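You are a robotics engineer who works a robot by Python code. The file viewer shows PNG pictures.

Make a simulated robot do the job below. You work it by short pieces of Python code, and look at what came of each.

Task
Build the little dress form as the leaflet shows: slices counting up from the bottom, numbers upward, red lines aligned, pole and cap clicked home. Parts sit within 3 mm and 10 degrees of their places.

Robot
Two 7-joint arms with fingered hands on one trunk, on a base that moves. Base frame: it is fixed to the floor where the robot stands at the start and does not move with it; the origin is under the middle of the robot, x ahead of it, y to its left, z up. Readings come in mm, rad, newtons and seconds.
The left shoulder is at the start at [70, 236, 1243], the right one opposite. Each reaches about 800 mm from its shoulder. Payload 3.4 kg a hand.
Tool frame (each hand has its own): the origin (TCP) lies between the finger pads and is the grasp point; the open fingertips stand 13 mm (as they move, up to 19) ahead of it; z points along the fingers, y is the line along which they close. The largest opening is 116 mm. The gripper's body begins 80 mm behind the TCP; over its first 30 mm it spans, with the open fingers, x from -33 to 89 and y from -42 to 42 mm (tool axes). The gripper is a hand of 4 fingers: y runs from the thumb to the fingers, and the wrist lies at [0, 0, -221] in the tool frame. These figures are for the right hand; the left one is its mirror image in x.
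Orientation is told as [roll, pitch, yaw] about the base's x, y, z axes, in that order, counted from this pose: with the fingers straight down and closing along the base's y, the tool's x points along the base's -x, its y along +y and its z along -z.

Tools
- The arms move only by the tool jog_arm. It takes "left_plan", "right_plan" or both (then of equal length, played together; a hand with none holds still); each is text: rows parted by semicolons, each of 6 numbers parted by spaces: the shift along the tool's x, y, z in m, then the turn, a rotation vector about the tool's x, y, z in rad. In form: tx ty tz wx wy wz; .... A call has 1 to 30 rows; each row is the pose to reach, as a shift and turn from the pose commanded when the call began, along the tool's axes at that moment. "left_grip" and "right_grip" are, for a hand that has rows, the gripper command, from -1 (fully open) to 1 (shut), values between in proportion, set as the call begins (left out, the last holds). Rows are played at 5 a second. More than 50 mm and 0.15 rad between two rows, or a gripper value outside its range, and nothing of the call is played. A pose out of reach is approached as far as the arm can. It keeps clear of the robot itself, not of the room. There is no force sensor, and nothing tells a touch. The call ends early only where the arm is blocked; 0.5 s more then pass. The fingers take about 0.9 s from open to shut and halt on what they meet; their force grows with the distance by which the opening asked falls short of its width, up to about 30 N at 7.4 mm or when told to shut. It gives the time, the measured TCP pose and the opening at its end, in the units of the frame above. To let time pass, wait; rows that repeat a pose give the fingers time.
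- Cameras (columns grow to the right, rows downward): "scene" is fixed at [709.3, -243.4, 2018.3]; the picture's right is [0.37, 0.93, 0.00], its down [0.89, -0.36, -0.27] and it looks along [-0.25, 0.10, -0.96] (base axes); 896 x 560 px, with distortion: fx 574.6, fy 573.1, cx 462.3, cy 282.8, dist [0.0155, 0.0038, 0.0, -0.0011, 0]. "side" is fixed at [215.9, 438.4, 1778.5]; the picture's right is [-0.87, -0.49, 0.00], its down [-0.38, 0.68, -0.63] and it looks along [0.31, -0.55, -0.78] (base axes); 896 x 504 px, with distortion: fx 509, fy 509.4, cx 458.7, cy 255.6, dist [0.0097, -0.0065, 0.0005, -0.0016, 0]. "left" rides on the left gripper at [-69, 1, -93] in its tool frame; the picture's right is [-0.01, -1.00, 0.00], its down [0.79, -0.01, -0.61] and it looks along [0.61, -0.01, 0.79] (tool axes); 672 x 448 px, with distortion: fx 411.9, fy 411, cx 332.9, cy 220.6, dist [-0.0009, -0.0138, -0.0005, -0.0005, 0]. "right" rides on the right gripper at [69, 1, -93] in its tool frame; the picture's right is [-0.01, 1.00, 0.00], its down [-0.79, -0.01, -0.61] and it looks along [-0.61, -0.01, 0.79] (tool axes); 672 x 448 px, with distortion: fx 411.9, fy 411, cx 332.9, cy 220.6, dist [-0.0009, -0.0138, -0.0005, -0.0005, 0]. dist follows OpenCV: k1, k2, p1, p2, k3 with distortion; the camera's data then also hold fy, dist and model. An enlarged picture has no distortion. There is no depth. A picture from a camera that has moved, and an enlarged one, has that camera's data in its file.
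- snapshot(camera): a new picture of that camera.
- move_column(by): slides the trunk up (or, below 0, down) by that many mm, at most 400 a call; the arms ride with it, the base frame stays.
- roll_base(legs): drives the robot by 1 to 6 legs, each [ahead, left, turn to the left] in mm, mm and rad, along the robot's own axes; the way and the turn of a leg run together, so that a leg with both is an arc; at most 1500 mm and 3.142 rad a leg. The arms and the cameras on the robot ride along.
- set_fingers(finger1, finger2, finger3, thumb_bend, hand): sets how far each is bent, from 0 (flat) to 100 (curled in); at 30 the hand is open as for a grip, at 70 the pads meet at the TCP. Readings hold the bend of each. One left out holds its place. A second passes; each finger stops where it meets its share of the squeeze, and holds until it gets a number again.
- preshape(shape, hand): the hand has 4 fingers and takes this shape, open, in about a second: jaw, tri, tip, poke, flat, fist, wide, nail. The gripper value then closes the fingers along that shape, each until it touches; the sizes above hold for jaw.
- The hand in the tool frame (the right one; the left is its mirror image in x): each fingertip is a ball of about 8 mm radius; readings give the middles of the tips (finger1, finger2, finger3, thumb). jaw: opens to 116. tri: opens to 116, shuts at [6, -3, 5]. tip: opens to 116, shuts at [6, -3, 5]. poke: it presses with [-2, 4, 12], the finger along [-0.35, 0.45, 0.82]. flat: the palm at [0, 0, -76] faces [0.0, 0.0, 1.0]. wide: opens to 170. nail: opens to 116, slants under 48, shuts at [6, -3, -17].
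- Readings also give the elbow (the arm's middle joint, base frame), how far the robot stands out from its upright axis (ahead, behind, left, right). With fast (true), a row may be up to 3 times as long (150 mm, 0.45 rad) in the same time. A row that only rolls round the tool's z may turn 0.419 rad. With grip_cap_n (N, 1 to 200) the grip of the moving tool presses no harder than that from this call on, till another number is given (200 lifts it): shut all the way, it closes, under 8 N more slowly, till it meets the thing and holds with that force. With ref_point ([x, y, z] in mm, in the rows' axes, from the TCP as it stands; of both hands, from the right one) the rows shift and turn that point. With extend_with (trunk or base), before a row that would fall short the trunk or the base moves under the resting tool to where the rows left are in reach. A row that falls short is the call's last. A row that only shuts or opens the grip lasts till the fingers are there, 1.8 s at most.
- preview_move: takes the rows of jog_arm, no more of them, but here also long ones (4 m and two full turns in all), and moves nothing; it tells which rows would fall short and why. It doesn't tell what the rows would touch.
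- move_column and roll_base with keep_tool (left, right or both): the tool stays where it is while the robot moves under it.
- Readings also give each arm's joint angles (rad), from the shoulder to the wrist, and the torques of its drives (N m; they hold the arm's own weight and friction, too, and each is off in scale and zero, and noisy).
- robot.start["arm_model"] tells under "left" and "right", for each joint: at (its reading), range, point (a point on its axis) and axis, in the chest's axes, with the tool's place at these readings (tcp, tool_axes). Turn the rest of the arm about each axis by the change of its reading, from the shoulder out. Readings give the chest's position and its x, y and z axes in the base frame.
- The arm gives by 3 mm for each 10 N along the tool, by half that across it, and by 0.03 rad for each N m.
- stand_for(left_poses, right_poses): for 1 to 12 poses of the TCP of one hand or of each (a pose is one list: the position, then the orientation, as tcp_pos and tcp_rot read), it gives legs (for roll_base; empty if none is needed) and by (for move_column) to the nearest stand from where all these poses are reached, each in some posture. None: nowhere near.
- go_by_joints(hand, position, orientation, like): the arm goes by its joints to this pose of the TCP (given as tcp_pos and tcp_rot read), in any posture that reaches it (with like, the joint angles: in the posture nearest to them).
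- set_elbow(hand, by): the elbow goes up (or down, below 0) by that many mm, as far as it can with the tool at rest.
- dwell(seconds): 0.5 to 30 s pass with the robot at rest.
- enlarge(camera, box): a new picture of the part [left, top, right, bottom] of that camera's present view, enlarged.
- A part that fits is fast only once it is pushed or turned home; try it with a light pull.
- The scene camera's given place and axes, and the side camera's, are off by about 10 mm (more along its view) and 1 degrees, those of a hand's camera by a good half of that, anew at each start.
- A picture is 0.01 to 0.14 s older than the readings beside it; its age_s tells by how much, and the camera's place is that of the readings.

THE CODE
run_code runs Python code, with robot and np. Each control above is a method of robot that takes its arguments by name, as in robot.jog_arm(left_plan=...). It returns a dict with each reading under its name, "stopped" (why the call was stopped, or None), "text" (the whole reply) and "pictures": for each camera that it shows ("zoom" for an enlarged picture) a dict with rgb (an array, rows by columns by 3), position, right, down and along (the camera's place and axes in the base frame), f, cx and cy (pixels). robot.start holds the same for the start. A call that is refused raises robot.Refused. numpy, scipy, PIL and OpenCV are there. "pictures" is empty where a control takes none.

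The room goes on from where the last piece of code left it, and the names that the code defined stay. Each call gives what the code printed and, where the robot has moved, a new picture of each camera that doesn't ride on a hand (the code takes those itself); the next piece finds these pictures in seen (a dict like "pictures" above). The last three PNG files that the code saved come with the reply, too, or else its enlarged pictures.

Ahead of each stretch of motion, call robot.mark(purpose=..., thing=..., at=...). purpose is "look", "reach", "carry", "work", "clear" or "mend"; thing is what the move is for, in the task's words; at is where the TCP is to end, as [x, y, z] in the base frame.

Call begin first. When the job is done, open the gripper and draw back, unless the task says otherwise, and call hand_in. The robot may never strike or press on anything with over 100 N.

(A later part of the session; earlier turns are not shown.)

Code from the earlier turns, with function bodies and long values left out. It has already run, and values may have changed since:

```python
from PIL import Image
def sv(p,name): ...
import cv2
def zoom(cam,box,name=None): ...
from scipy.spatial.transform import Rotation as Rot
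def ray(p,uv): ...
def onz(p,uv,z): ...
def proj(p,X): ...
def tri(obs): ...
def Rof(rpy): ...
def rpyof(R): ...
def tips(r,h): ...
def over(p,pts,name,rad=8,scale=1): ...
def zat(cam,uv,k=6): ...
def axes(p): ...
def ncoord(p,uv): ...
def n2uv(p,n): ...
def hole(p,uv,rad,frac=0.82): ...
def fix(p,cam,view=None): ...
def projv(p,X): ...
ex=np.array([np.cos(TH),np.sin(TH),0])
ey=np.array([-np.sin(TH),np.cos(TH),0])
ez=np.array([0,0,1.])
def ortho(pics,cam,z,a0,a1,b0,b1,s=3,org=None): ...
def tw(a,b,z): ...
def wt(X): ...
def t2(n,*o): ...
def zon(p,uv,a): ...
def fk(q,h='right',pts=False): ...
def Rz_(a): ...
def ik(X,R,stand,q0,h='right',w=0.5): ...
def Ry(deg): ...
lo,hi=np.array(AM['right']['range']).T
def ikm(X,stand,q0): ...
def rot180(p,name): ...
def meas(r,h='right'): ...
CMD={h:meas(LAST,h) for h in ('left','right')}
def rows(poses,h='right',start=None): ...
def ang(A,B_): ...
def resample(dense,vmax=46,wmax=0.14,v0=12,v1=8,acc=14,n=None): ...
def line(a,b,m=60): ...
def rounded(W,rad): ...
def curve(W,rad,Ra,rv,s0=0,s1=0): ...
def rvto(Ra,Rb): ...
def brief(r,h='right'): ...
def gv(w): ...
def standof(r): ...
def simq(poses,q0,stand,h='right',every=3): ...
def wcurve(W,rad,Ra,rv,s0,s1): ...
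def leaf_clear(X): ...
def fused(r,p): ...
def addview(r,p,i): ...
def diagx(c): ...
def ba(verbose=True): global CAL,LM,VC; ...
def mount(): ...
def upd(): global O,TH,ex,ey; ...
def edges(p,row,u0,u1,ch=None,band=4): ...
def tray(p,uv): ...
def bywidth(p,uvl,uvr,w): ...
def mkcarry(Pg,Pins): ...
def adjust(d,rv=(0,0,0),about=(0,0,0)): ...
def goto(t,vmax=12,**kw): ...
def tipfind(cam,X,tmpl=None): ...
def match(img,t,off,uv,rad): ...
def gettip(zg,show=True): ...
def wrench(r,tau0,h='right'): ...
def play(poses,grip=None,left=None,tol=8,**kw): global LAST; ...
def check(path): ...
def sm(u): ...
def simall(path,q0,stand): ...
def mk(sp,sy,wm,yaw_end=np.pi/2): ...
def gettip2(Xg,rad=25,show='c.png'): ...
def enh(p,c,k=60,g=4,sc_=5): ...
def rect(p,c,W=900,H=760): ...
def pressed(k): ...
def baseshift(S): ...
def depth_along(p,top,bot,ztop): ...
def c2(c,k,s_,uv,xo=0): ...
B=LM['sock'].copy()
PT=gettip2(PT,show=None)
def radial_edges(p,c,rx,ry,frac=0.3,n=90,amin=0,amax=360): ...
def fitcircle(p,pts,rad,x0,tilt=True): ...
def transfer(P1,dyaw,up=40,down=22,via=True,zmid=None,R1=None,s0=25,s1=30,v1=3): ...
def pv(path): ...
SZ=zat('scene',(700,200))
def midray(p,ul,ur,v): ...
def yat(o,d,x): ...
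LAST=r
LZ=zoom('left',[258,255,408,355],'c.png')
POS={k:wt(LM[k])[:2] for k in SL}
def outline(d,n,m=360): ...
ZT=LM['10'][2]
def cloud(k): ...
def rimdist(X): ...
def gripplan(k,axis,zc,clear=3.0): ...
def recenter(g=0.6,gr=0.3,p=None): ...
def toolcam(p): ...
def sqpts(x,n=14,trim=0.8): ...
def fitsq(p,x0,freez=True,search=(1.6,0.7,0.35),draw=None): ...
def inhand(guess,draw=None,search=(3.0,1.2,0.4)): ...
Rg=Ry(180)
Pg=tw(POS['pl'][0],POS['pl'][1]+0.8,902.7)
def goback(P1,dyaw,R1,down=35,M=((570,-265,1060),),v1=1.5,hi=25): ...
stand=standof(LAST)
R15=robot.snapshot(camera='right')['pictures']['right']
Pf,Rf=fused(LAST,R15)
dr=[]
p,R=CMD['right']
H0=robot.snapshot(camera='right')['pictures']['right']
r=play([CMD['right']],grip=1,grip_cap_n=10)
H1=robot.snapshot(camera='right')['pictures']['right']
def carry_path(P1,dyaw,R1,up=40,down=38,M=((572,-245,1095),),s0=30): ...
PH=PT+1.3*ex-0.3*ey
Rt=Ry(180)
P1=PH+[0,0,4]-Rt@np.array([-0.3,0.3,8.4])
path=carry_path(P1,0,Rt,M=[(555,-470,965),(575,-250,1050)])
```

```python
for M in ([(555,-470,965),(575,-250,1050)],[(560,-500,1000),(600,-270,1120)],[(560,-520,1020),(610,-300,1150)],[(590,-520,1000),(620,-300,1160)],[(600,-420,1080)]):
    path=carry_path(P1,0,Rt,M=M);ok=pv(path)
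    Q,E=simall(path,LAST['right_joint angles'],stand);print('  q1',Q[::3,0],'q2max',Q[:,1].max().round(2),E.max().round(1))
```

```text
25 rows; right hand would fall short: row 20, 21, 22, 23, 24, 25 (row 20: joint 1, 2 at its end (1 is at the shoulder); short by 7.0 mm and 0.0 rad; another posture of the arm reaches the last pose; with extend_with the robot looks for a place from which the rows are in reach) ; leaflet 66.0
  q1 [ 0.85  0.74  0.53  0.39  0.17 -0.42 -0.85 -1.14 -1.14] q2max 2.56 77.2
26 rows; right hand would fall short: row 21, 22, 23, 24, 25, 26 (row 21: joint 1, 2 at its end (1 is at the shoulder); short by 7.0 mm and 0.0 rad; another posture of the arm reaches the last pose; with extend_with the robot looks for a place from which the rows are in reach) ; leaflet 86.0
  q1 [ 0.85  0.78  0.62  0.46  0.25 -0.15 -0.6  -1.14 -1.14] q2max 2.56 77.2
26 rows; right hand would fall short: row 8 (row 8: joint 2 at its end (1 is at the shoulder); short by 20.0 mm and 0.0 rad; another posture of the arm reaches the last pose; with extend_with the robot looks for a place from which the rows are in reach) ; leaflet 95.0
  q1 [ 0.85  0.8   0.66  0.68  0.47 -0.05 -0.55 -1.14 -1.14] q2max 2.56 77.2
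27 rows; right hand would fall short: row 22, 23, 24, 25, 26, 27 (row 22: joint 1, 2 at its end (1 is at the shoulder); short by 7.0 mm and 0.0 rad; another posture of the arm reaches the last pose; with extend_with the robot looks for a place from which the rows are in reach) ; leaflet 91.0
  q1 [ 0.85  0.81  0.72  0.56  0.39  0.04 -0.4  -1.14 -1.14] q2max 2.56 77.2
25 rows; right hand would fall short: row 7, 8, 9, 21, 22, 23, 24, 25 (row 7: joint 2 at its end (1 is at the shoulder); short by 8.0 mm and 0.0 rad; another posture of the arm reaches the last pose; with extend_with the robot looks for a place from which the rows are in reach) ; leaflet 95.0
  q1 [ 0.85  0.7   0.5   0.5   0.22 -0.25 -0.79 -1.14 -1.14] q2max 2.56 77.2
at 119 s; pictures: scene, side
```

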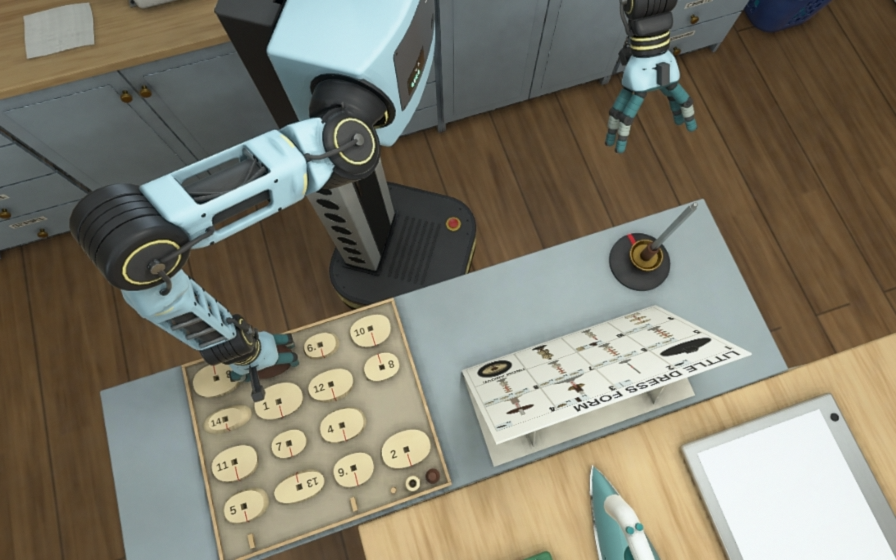

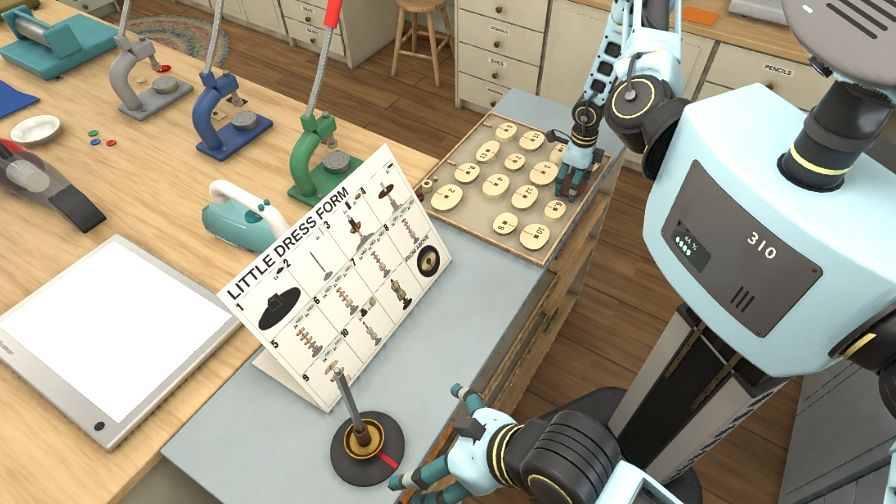

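```python
def swivel(q,dz,stand):
    X,Rt_,P,AX=fk(q,'right',True);z0=P[3][2];q=np.array(q,float)
    for it in range(200):
        X,Rt_,P,AX=fk(q,'right',True);J=np.r_[np.cross(AX,X-P).T/300,AX.T];n=np.linalg.svd(J)[2][-1]
        dzs=fk(q+1e-3*n,'right',True)[2][3][2]-P[3][2];n=n*np.sign(dzs*dz)
        qn=q+0.01*n
        if (qn>hi-0.03).any() or (qn<lo+0.03).any() or abs(P[3][2]-z0)>=abs(dz): break
        q=qn
    return q,P[3][2]-z0
q0=np.array(LAST['right_joint angles'])
path=carry_path(P1,0,Rt,M=[(555,-470,965),(575,-250,1050)])
for i0 in (0,5,7,9):
    Qa,E=simall(path[:i0],q0,stand) if i0 else (q0[None],0)
    for dz in (-40,-80,-130):
        q1,got=swivel(Qa[-1],dz,stand);Q,E=simall(path[i0:],q1,stand)
        print(i0,path[max(i0-1,0)][0].round(),dz,round(got),q1,'q1',Q[::4,0],'end',Q[-1],E.max().round(1))
```

```text
0 [ 426. -516.  913.] -40 -17 [ 1.07  2.53 -2.43  2.   -1.56  0.37 -1.32] q1 [1.06 0.89 0.76 0.76 1.12 1.49 1.54] end [ 1.54  0.14 -1.11  0.77 -1.93  1.87 -0.  ] 0.0
0 [ 426. -516.  913.] -80 -17 [ 1.07  2.53 -2.43  2.   -1.56  0.37 -1.32] q1 [1.06 0.89 0.76 0.76 1.12 1.49 1.54] end [ 1.54  0.14 -1.11  0.77 -1.93  1.87 -0.  ] 0.0
0 [ 426. -516.  913.] -130 -17 [ 1.07  2.53 -2.43  2.   -1.56  0.37 -1.32] q1 [1.06 0.89 0.76 0.76 1.12 1.49 1.54] end [ 1.54  0.14 -1.11  0.77 -1.93  1.87 -0.  ] 0.0
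5 [ 520. -475.  962.] -40 -40 [ 1.06  2.51 -2.07  2.01 -1.46  0.69 -1.23] q1 [1.03 0.99 1.09 1.36 1.63] end [ 1.6   0.16 -1.24  0.77 -1.79  1.82  0.01] 0.0
5 [ 520. -475.  962.] -80 -49 [ 1.12  2.53 -2.07  2.01 -1.5   0.74 -1.23] q1 [1.09 1.07 1.18 1.41 1.65] end [ 1.61  0.17 -1.29  0.77 -1.75  1.8   0.01] 0.0
5 [ 520. -475.  962.] -130 -49 [ 1.12  2.53 -2.07  2.01 -1.5   0.74 -1.23] q1 [1.09 1.07 1.18 1.41 1.65] end [ 1.61  0.17 -1.29  0.77 -1.75  1.8   0.01] 0.0
7 [ 559. -398.  993.] -40 -41 [ 0.9   2.39 -1.79  2.12 -1.46  0.75 -0.96] q1 [0.89 0.9  1.13 1.45 1.58] end [ 1.57  0.15 -1.18  0.77 -1.86  1.84  0.  ] 0.0
7 [ 559. -398.  993.] -80 -80 [ 1.17  2.45 -1.87  2.12 -1.59  0.94 -0.94] q1 [1.16 1.22 1.38 1.58 1.65] end [ 1.64  0.17 -1.35  0.77 -1.68  1.78  0.02] 0.0
7 [ 559. -398.  993.] -130 -131 [ 1.44  2.52 -1.93  2.12 -1.72  1.14 -0.96] q1 [1.44 1.54 1.64 1.73 1.73] end [ 1.72  0.18 -1.55  0.77 -1.5   1.71  0.02] 0.0
9 [ 568. -310. 1026.] -40 -40 [ 0.75  2.32 -1.47  2.26 -1.45  0.83 -0.66] q1 [0.75 0.81 1.22 1.57] end [ 1.54  0.14 -1.11  0.77 -1.93  1.87 -0.  ] 0.0
9 [ 568. -310. 1026.] -80 -81 [ 1.04  2.31 -1.61  2.26 -1.56  1.01 -0.64] q1 [1.05 1.15 1.4  1.64] end [ 1.61  0.17 -1.28  0.77 -1.76  1.81  0.01] 0.0
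9 [ 568. -310. 1026.] -130 -131 [ 1.35  2.34 -1.76  2.26 -1.67  1.21 -0.65] q1 [1.37 1.48 1.61 1.73] end [ 1.69  0.18 -1.48  0.77 -1.57  1.74  0.02] 0.0
at 119 s; pictures: none, as the robot has not moved
```

```python
robot.mark(purpose='carry',thing='dark plate',at=[float(v) for v in P1])
r=robot.set_elbow(hand='right',by=-16);LAST=r;brief(r)
path=carry_path(P1,0,Rt,up=35,M=[(560,-475,958),(575,-250,1050)]);assert pv(path)
r=play(path);print(r['right_fingertips'])
dr=[];x=inhand(np.r_[0,0.3,3,0],dr)
LZ=zoom('left',[248,270,418,383]);SZ=zat('scene',(697,203));R16=robot.snapshot(camera='right')['pictures']['right']
Image.fromarray(np.vstack([np.hstack([R16['rgb'],dr[0]]),np.hstack([LZ['rgb'],SZ['rgb'][57:505,112:784]])])).save('a.png')
```

```text
right t 119.8 stop None pos [ 425.8 -517.4  902. ] err [-0.24 -1.01 -0.33] rerr [-0.16  0.03 -0.07] open 75.2 q [ 1.06  2.52 -2.43  2.   -1.55  0.36 -1.32] chest z 1323.8
25 rows; every row is in reach ; leaflet 65.0
right t 126.3 stop None pos [ 498.8  259.5 1193.8] err [-0.74 -1.37  3.29] rerr [0.18 0.16 0.11] open 74.5 q [ 1.68  0.19 -1.41  0.81 -1.62  1.77  0.04] chest z 1325.1
[[19.2, 45.7, 4.7], [-19.8, 44.9, 4.9], [-18.7, -44.8, 5.2], [19.0, -45.7, 5.3]]
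in hand [ 2.84  0.12 -0.48] yaw -0.15 56 0.023
at 126 s; pictures: scene, side, a.png
```

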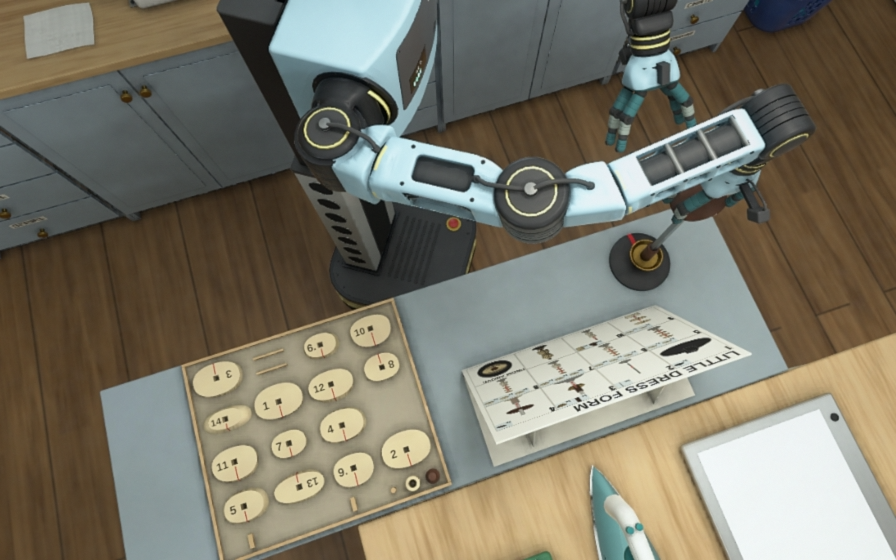

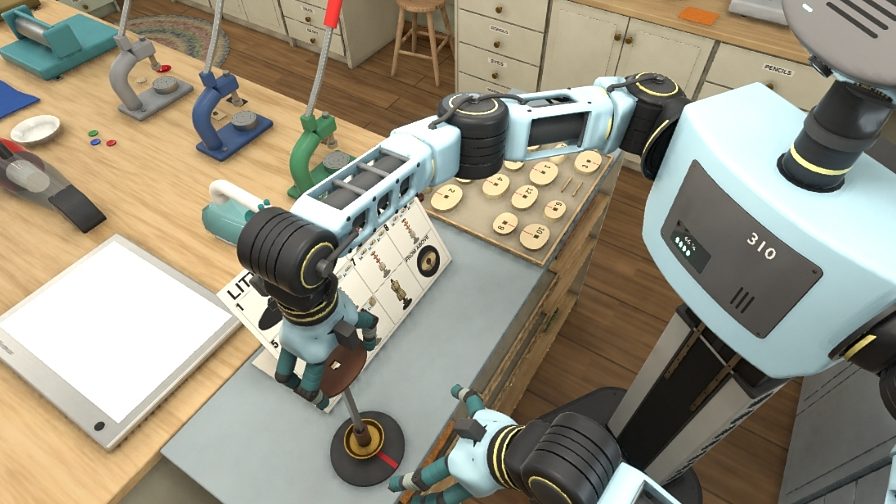

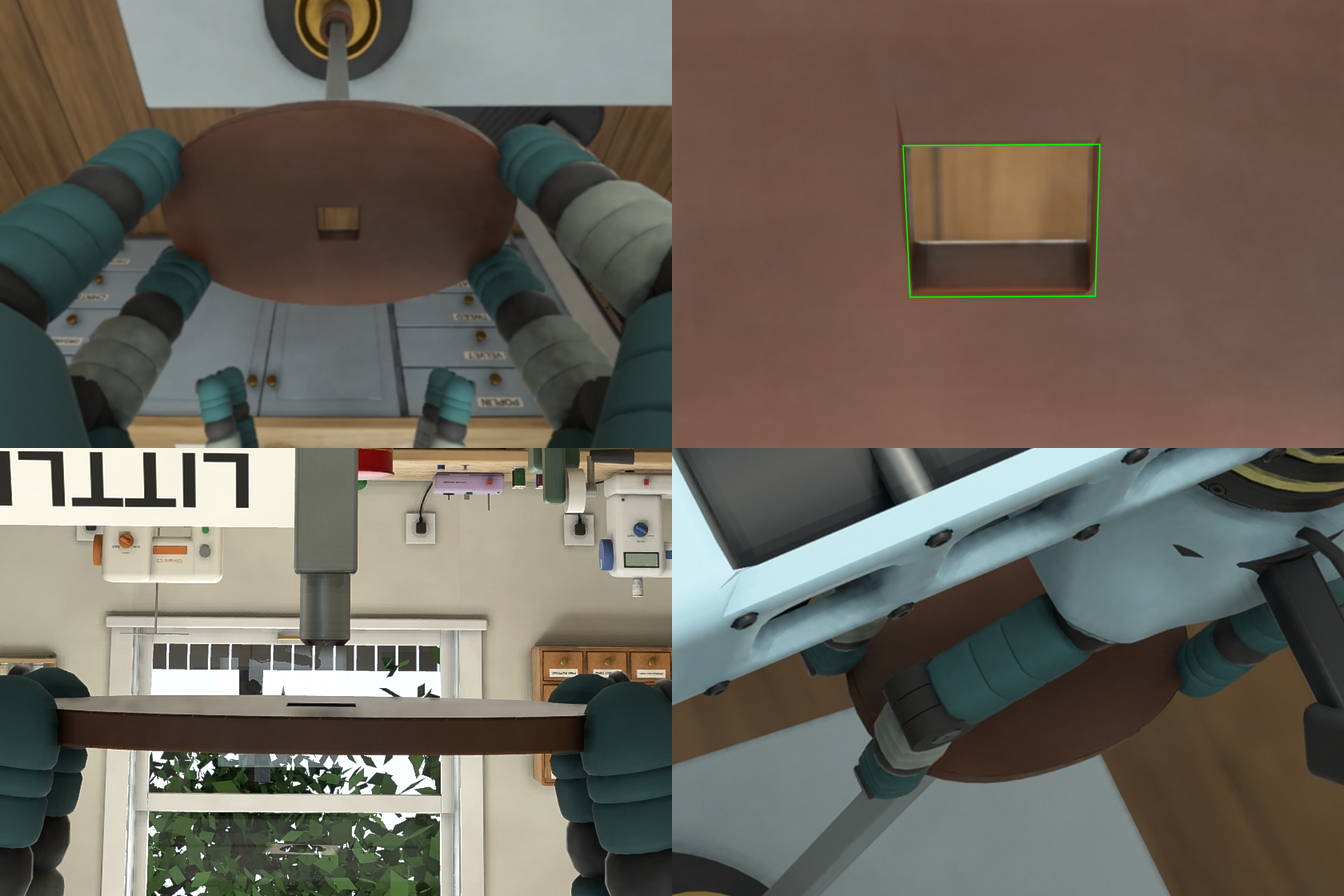

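```python
import inspect
p=robot.snapshot(camera='right')['pictures']['right'];R0=p
Image.fromarray(p['rgb']).save('a.png')
s=fix(robot.snapshot(camera='side')['pictures']['side'],'side')
z=zat('side',proj(s,PT+[0,0,10]),6);Image.fromarray(z['rgb']).save('b.png')
z2=zat('right',proj(toolcam(p),[0,0,3]),4);Image.fromarray(z2['rgb']).save('c.png')
```

```text
at 126 s; pictures: a.png, b.png, c.png
```

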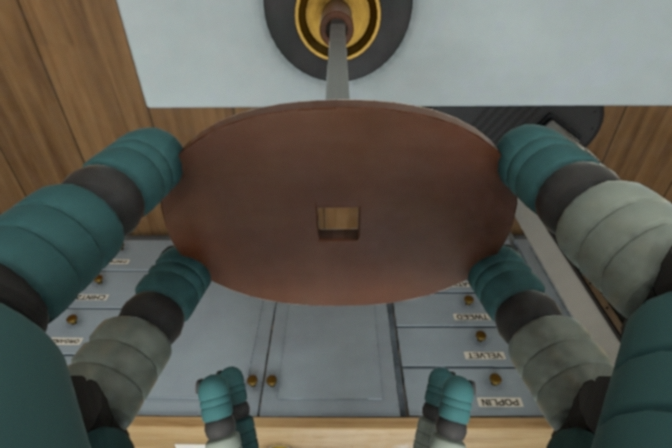

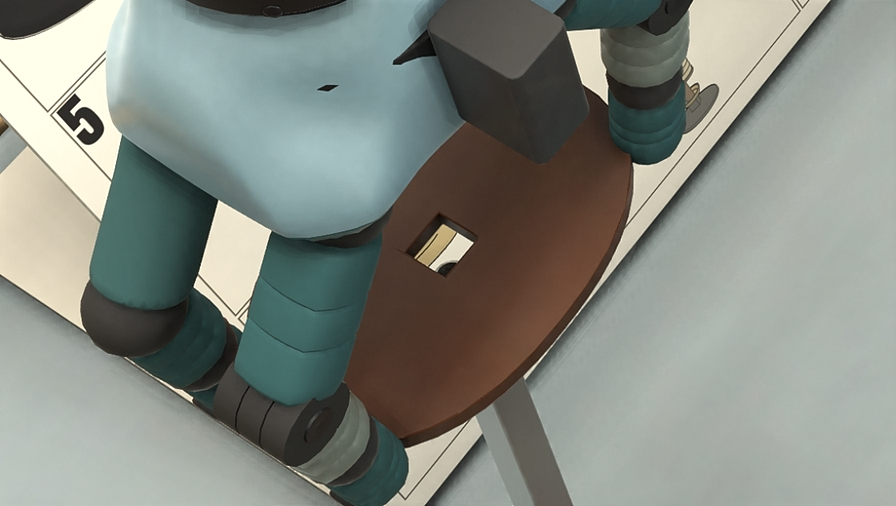

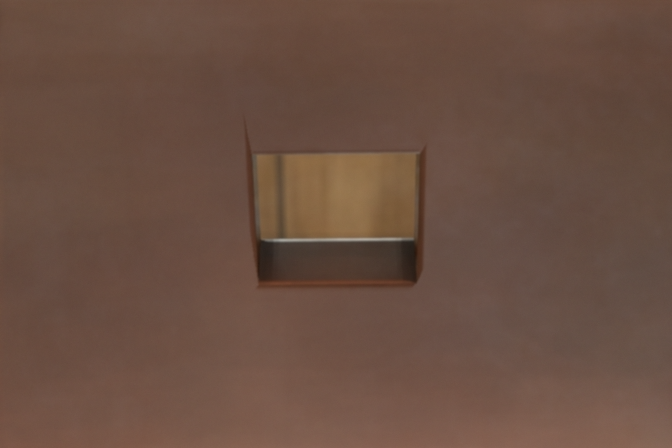

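```python
zf=fix(z,'side')
Image.fromarray(cv2.resize(z['rgb'][195:295,385:495],None,fx=8,fy=8,interpolation=cv2.INTER_CUBIC)).save('a.png')
for zz in (1188.5,1189.3,1190):
    X=onz(zf,(444,249),zz);print(zz,(X-PT)@ex,(X-PT)@ey)
```

```text
1188.5 0.41040294557072143 -1.1066819079740184
1189.3 0.01762028261658978 -0.8749885229177545
1190 -0.32606454746815194 -0.6722568109934254
at 126 s; pictures: a.png
```

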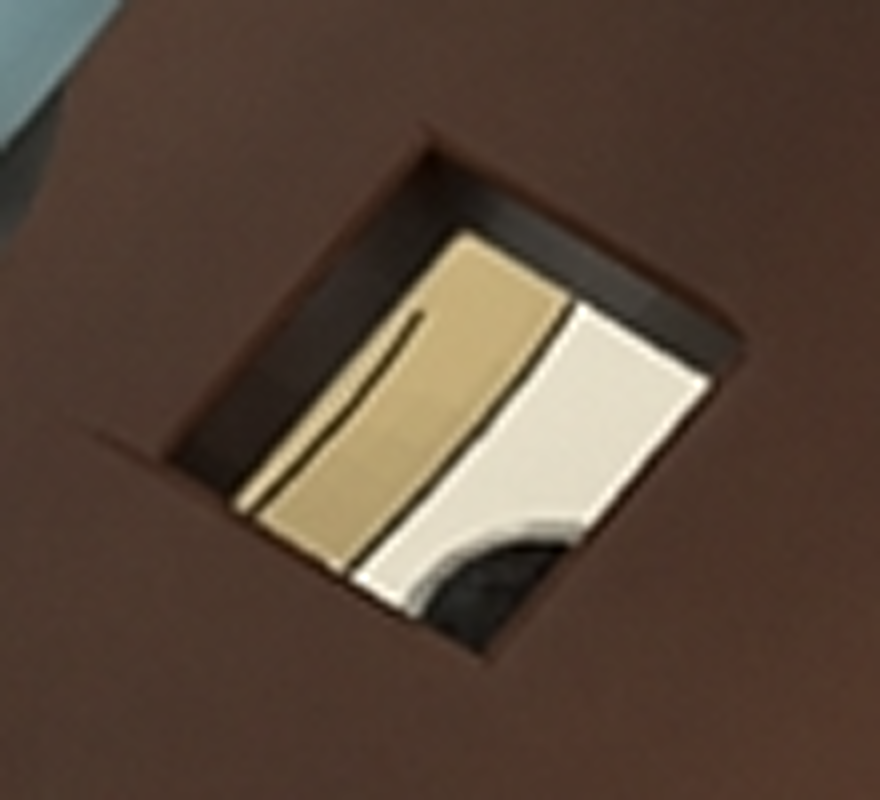

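```python
t=adjust(0.1*ex+0.6*ey-18.3*ez)
robot.mark(purpose='carry',thing='plate onto the pole',at=[float(v) for v in t[0]])
r=goto(t,vmax=8)
R0=robot.snapshot(camera='right')['pictures']['right']
z=zat('side',proj(s,PT+[0,0,-5]),6);Image.fromarray(cv2.resize(z['rgb'][200:310,390:510],None,fx=6,fy=6,interpolation=cv2.INTER_CUBIC)).save('a.png')
z2=zat('right',proj(toolcam(R0),[0,0,0]),4);Image.fromarray(z2['rgb']).save('b.png')
zl=zoom('left',[248,270,418,383],'c.png')
```

```text
right t 127.8 stop None pos [ 498.   262.5 1174.3] err [-1.67  1.03  2.09] rerr [0.18 0.16 0.11] open 74.5 q [ 1.64  0.2  -1.42  0.82 -1.63  1.74  0.04] chest z 1325.1
at 128 s; pictures: scene, side, a.png, b.png, c.png
```

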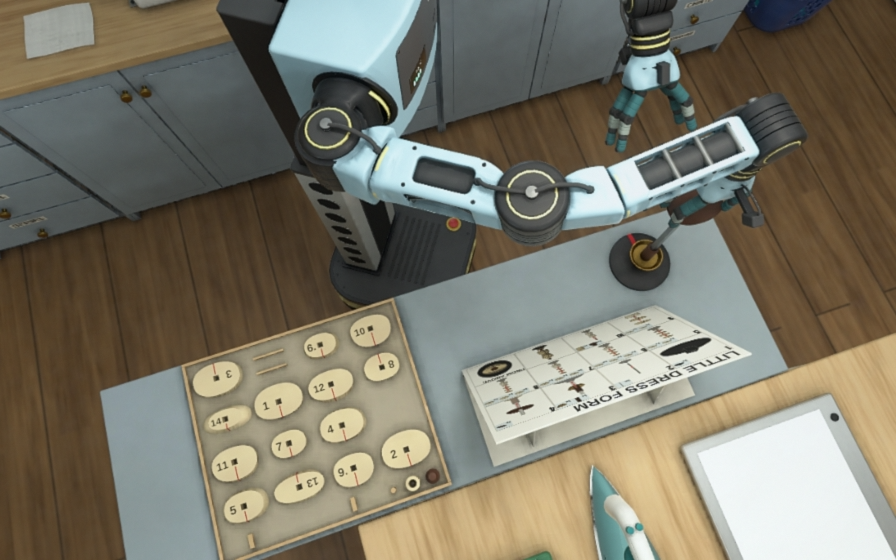

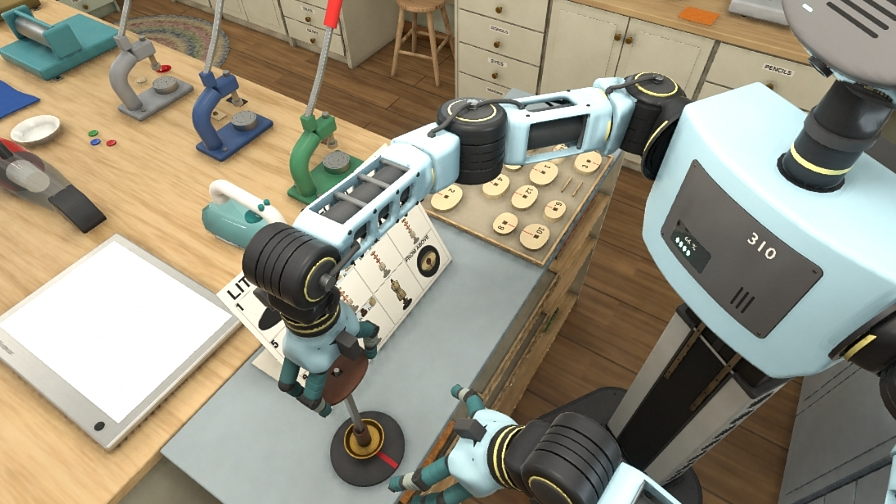

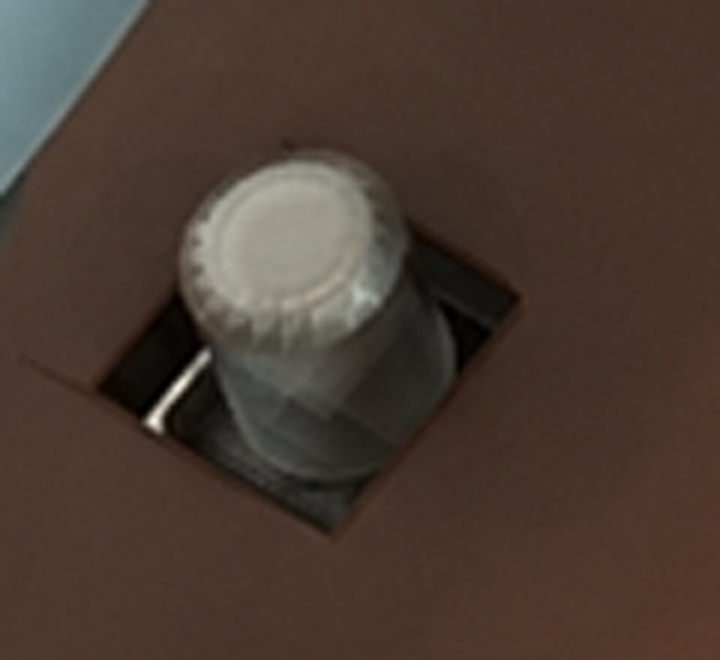

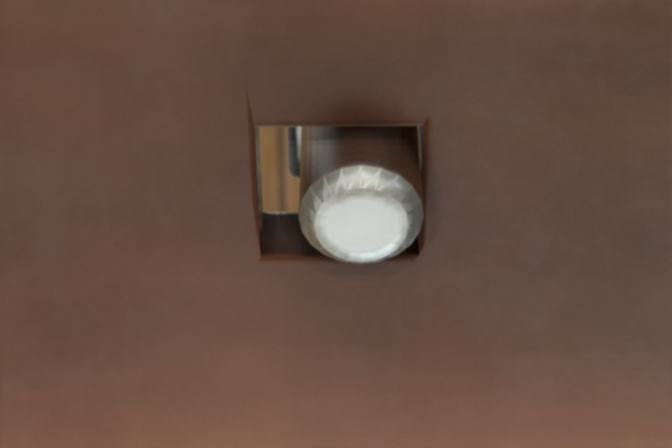

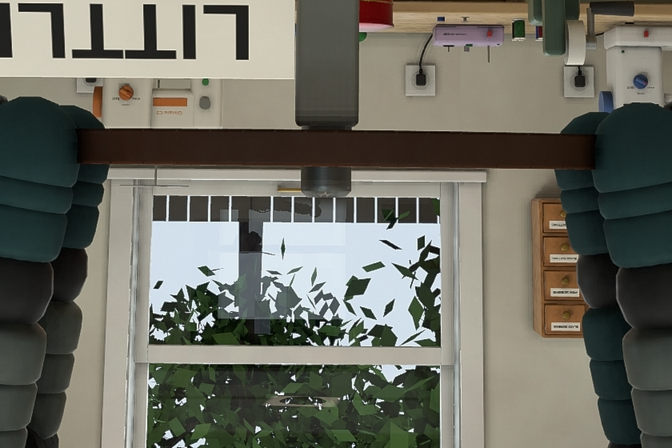

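```python
zf=fix(z,'side')
for zz in (1173.3,1173.85):
    X=onz(zf,(441.0,256.8),zz);print(zz,(X-PT)@ex,(X-PT)@ey)
X=onz(zf,(390+288/6-.42,200+232/6-.42),1178.1);print('tip',(X-PT)@ex,(X-PT)@ey)
tc=toolcam(z2)
for zt in (-4,-3,-2):
    print(zt,onz(tc,(363,224),zt),onz(tc,(339,193),zt+4.3))
print(fused(LAST,R0)[0]-CMD['right'][0])
```

```text
1173.3 -0.5354523405858963 1.3835832055960744
1173.85 -0.797868385529513 1.5366248001496579
tip 0.6326454197407518 -0.22286511464230394
-4 [ 3.25  1.65 -4.  ] [2.38 0.18 0.3 ]
-3 [ 2.46  1.67 -3.  ] [1.61 0.18 1.3 ]
-2 [ 1.66  1.69 -2.  ] [0.85 0.18 2.3 ]
[-0.9   0.96  3.11]
at 128 s; pictures: none, as the robot has not moved
```

```python
t=adjust(1.0*ex-1.4*ey-0.8*ez)
robot.mark(purpose='carry',thing='plate onto the pole',at=[float(v) for v in t[0]])
r=play([t])
def views3(zc=-5):
    global R0,z,z2,zl
    R0=robot.snapshot(camera='right')['pictures']['right']
    z=zat('side',proj(s,PT+[0,0,zc]),6);Image.fromarray(cv2.resize(z['rgb'][200:310,390:510],None,fx=6,fy=6,interpolation=cv2.INTER_CUBIC)).save('a.png')
    z2=zat('right',proj(toolcam(R0),[0,0,0]),4);Image.fromarray(z2['rgb']).save('b.png')
    zl=zoom('left',[248,270,418,383],'c.png')
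views3()
```

```text
right t 128.7 stop None pos [ 499.5  260.4 1174.2] err [-1.1   0.38  2.79] rerr [0.18 0.16 0.11] open 74.4 q [ 1.64  0.21 -1.42  0.83 -1.63  1.74  0.04] chest z 1325.1
at 129 s; pictures: scene, side, a.png, b.png, c.png
```

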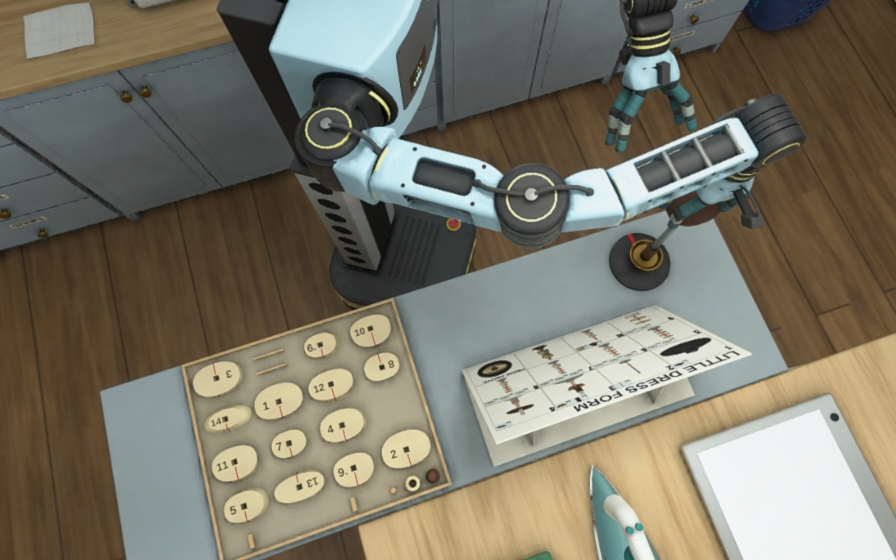

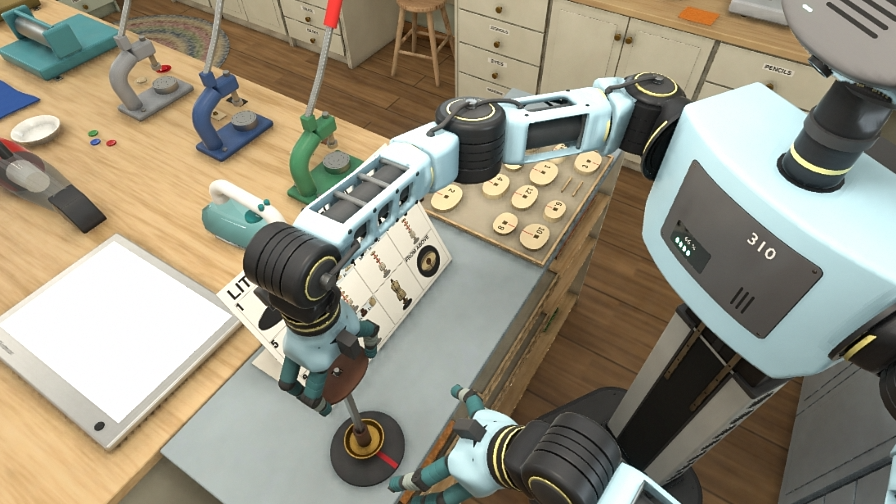

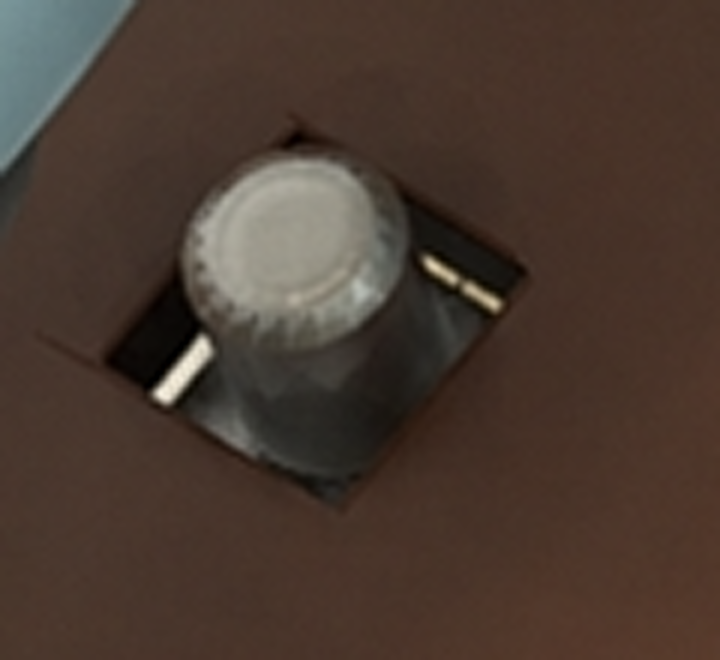

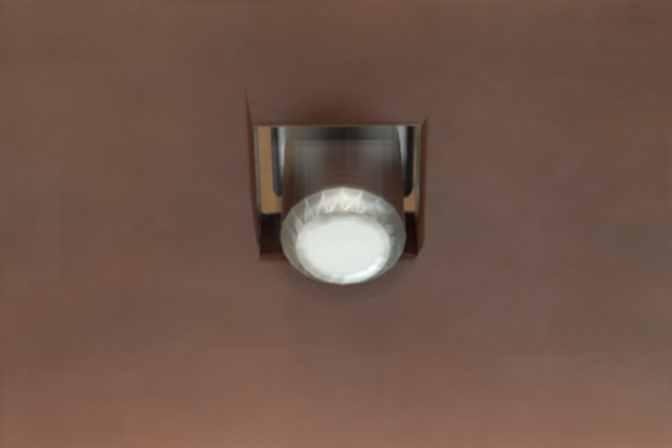

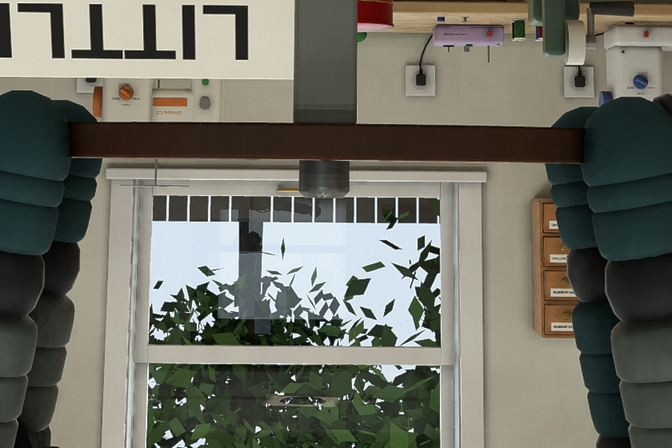

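```python
tau0=np.array(LAST['right_joint_torques']) if 'right_joint_torques' in LAST else None
print([k for k in LAST.keys()])
t=adjust(-0.2*ey-6*ez)
robot.mark(purpose='carry',thing='plate onto the pole',at=[float(v) for v in t[0]])
r0=LAST
r=goto(t,vmax=4)
views3()
```

```text
['stopped', 'text', 'clock', 'left_tcp_pos', 'left_tcp_rot', 'left_opening', 'left_shape', 'left_bend', 'left_fingertips', 'left_joint angles', 'left_joint torques', 'left_elbow', 'right_tcp_pos', 'right_tcp_rot', 'right_opening', 'right_shape', 'right_bend', 'right_fingertips', 'right_joint angles', 'right_joint torques', 'right_elbow', "right joints allow a turn about the tool's z of", 'trunk travel left (down, up)', 'robot x, y, heading', 'stands out', 'chest position', 'chest axes', 'pictures']
right t 129.7 stop None pos [ 499.8  259.9 1166. ] err [-0.79  0.08  0.59] rerr [0.18 0.16 0.11] open 74.4 q [ 1.63  0.21 -1.42  0.85 -1.63  1.72  0.05] chest z 1325.1
at 130 s; pictures: scene, side, a.png, b.png, c.png
```

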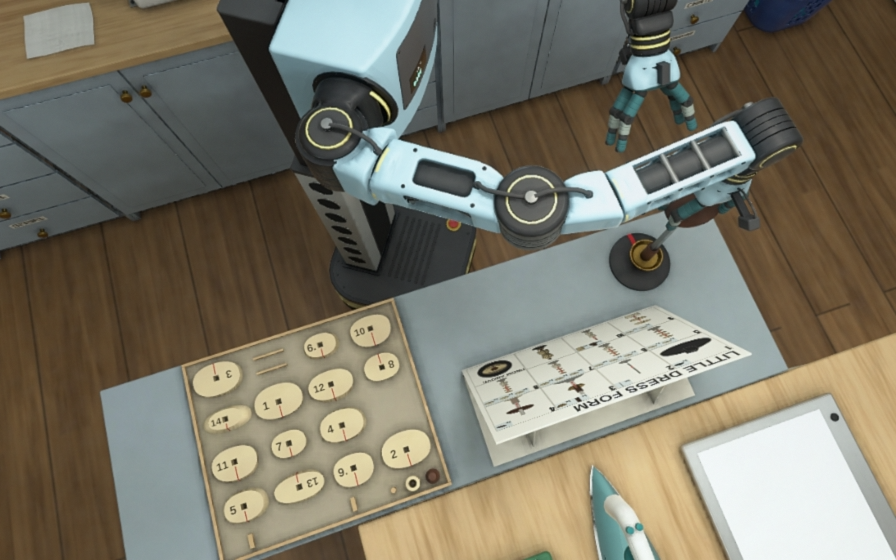

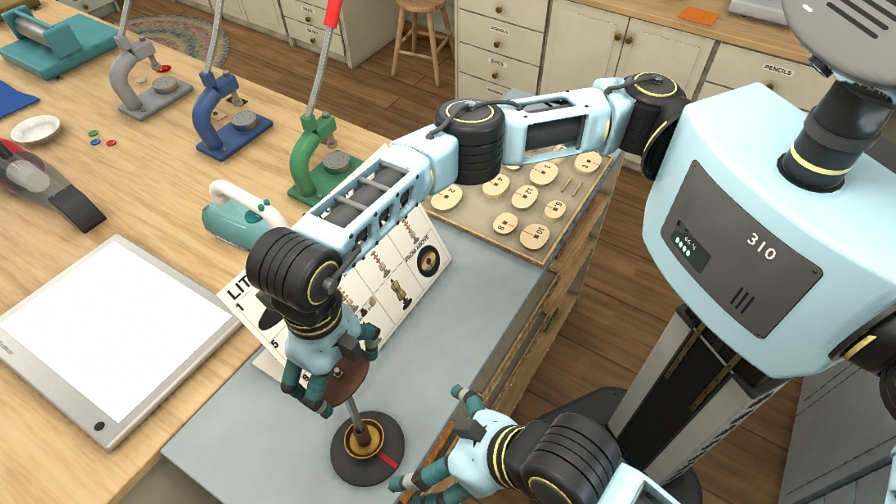

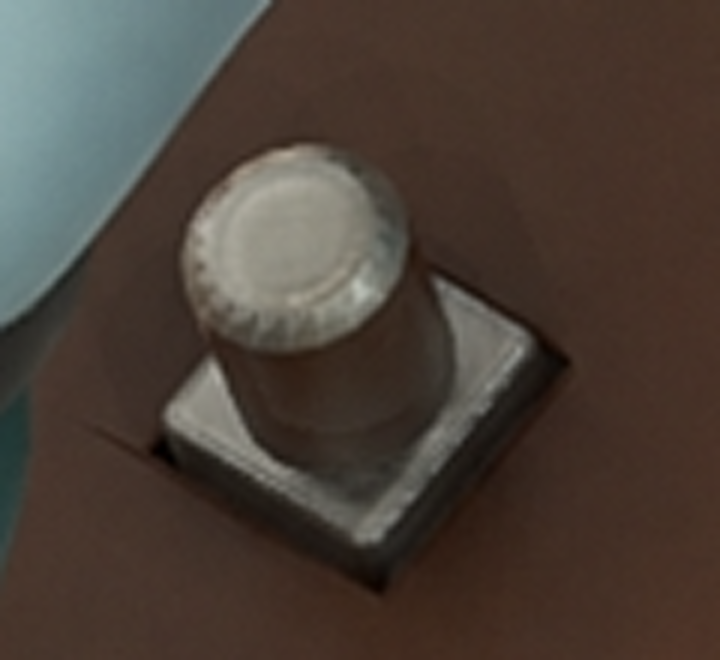

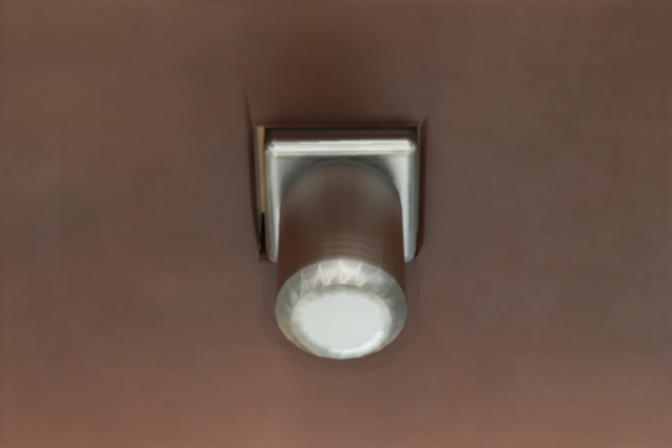

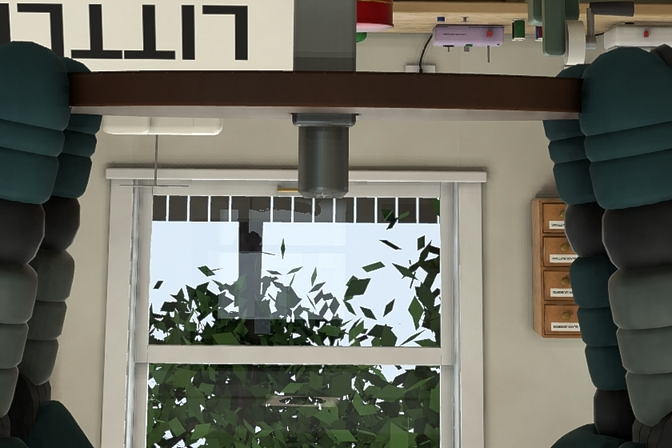

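```python
t=adjust(-48*ez)
robot.mark(purpose='carry',thing='plate down the pole',at=[float(v) for v in t[0]])
r=goto(t,vmax=18)
X=gettip2(PT,show=None) if False else None
zl=zoom('left',[200,130,470,383],'c.png')
print(r['right_fingertips'])
```

```text
right t 131.3 stop None pos [ 500.   260.  1118.6] err [-0.59  0.18  1.19] rerr [0.18 0.16 0.11] open 74.4 q [ 1.55  0.23 -1.45  0.89 -1.66  1.64  0.07] chest z 1325.1
[[19.2, 45.7, 4.7], [-18.8, 44.7, 5.3], [-18.7, -44.8, 5.2], [19.0, -45.7, 5.3]]
at 131 s; pictures: scene, side, c.png
```

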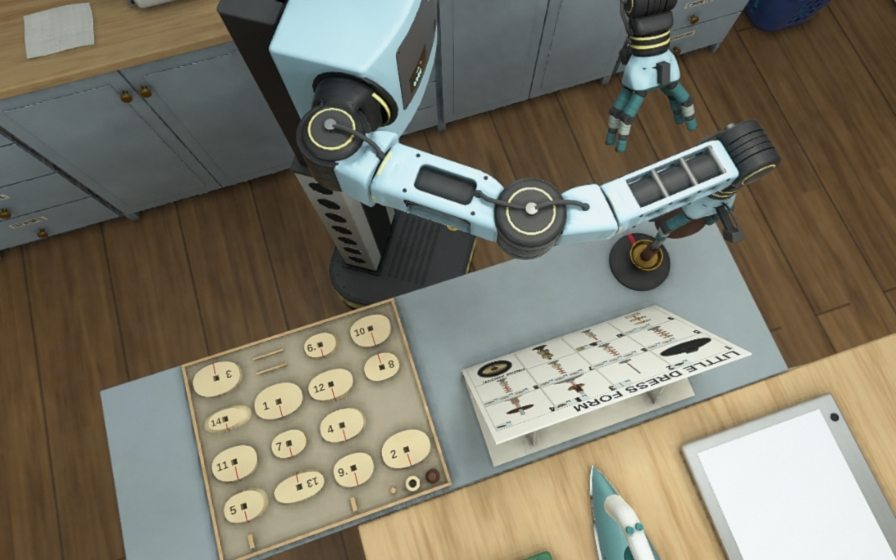

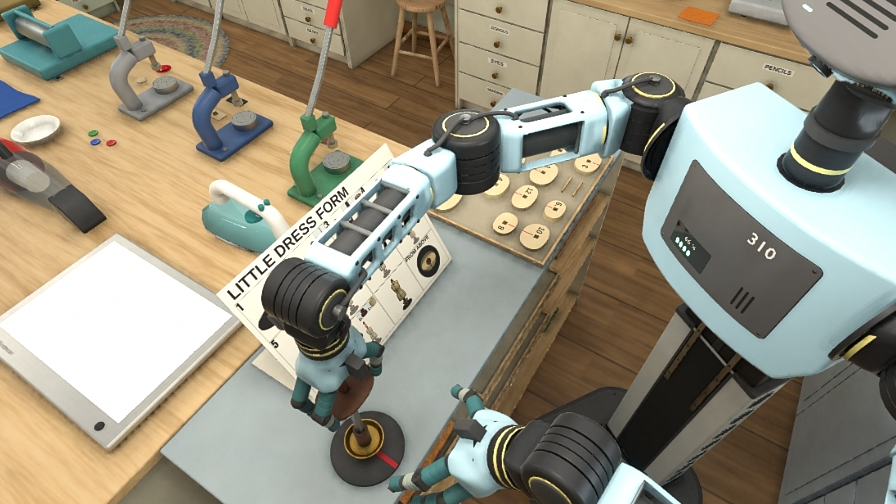

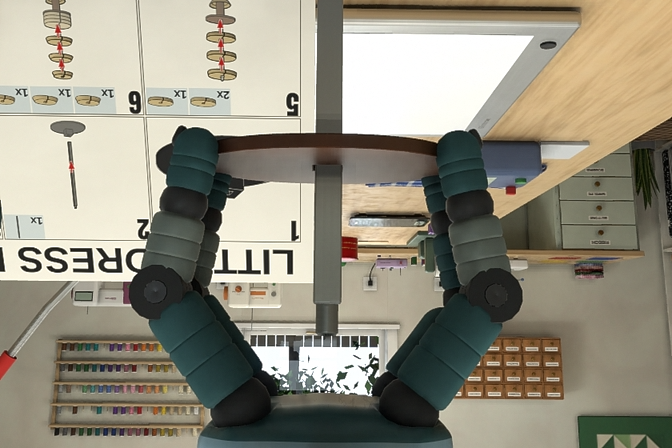

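```python
robot.mark(purpose='clear',thing='plate',at=[float(v) for v in CMD['right'][0]])
r=play([CMD['right']],grip=gv(92))
z=zat('side',proj(s,B+[0,0,50]),6);Image.fromarray(z['rgb']).save('a.png')
sc=fix(robot.snapshot(camera='scene')['pictures']['scene'],'scene')
z=zoom('scene',[455,295,765,470],'b.png')
p=robot.snapshot(camera='left')['pictures']['left'];Image.fromarray(p['rgb'][::-1,::-1]).save('c.png')
```

```text
right t 132.4 stop None pos [ 500.1  260.  1118.7] err [-0.49  0.18  1.29] rerr [0.18 0.16 0.11] open 92.9 q [ 1.55  0.23 -1.45  0.89 -1.66  1.64  0.06] chest z 1325.1
at 132 s; pictures: scene, side, a.png, b.png, c.png
```

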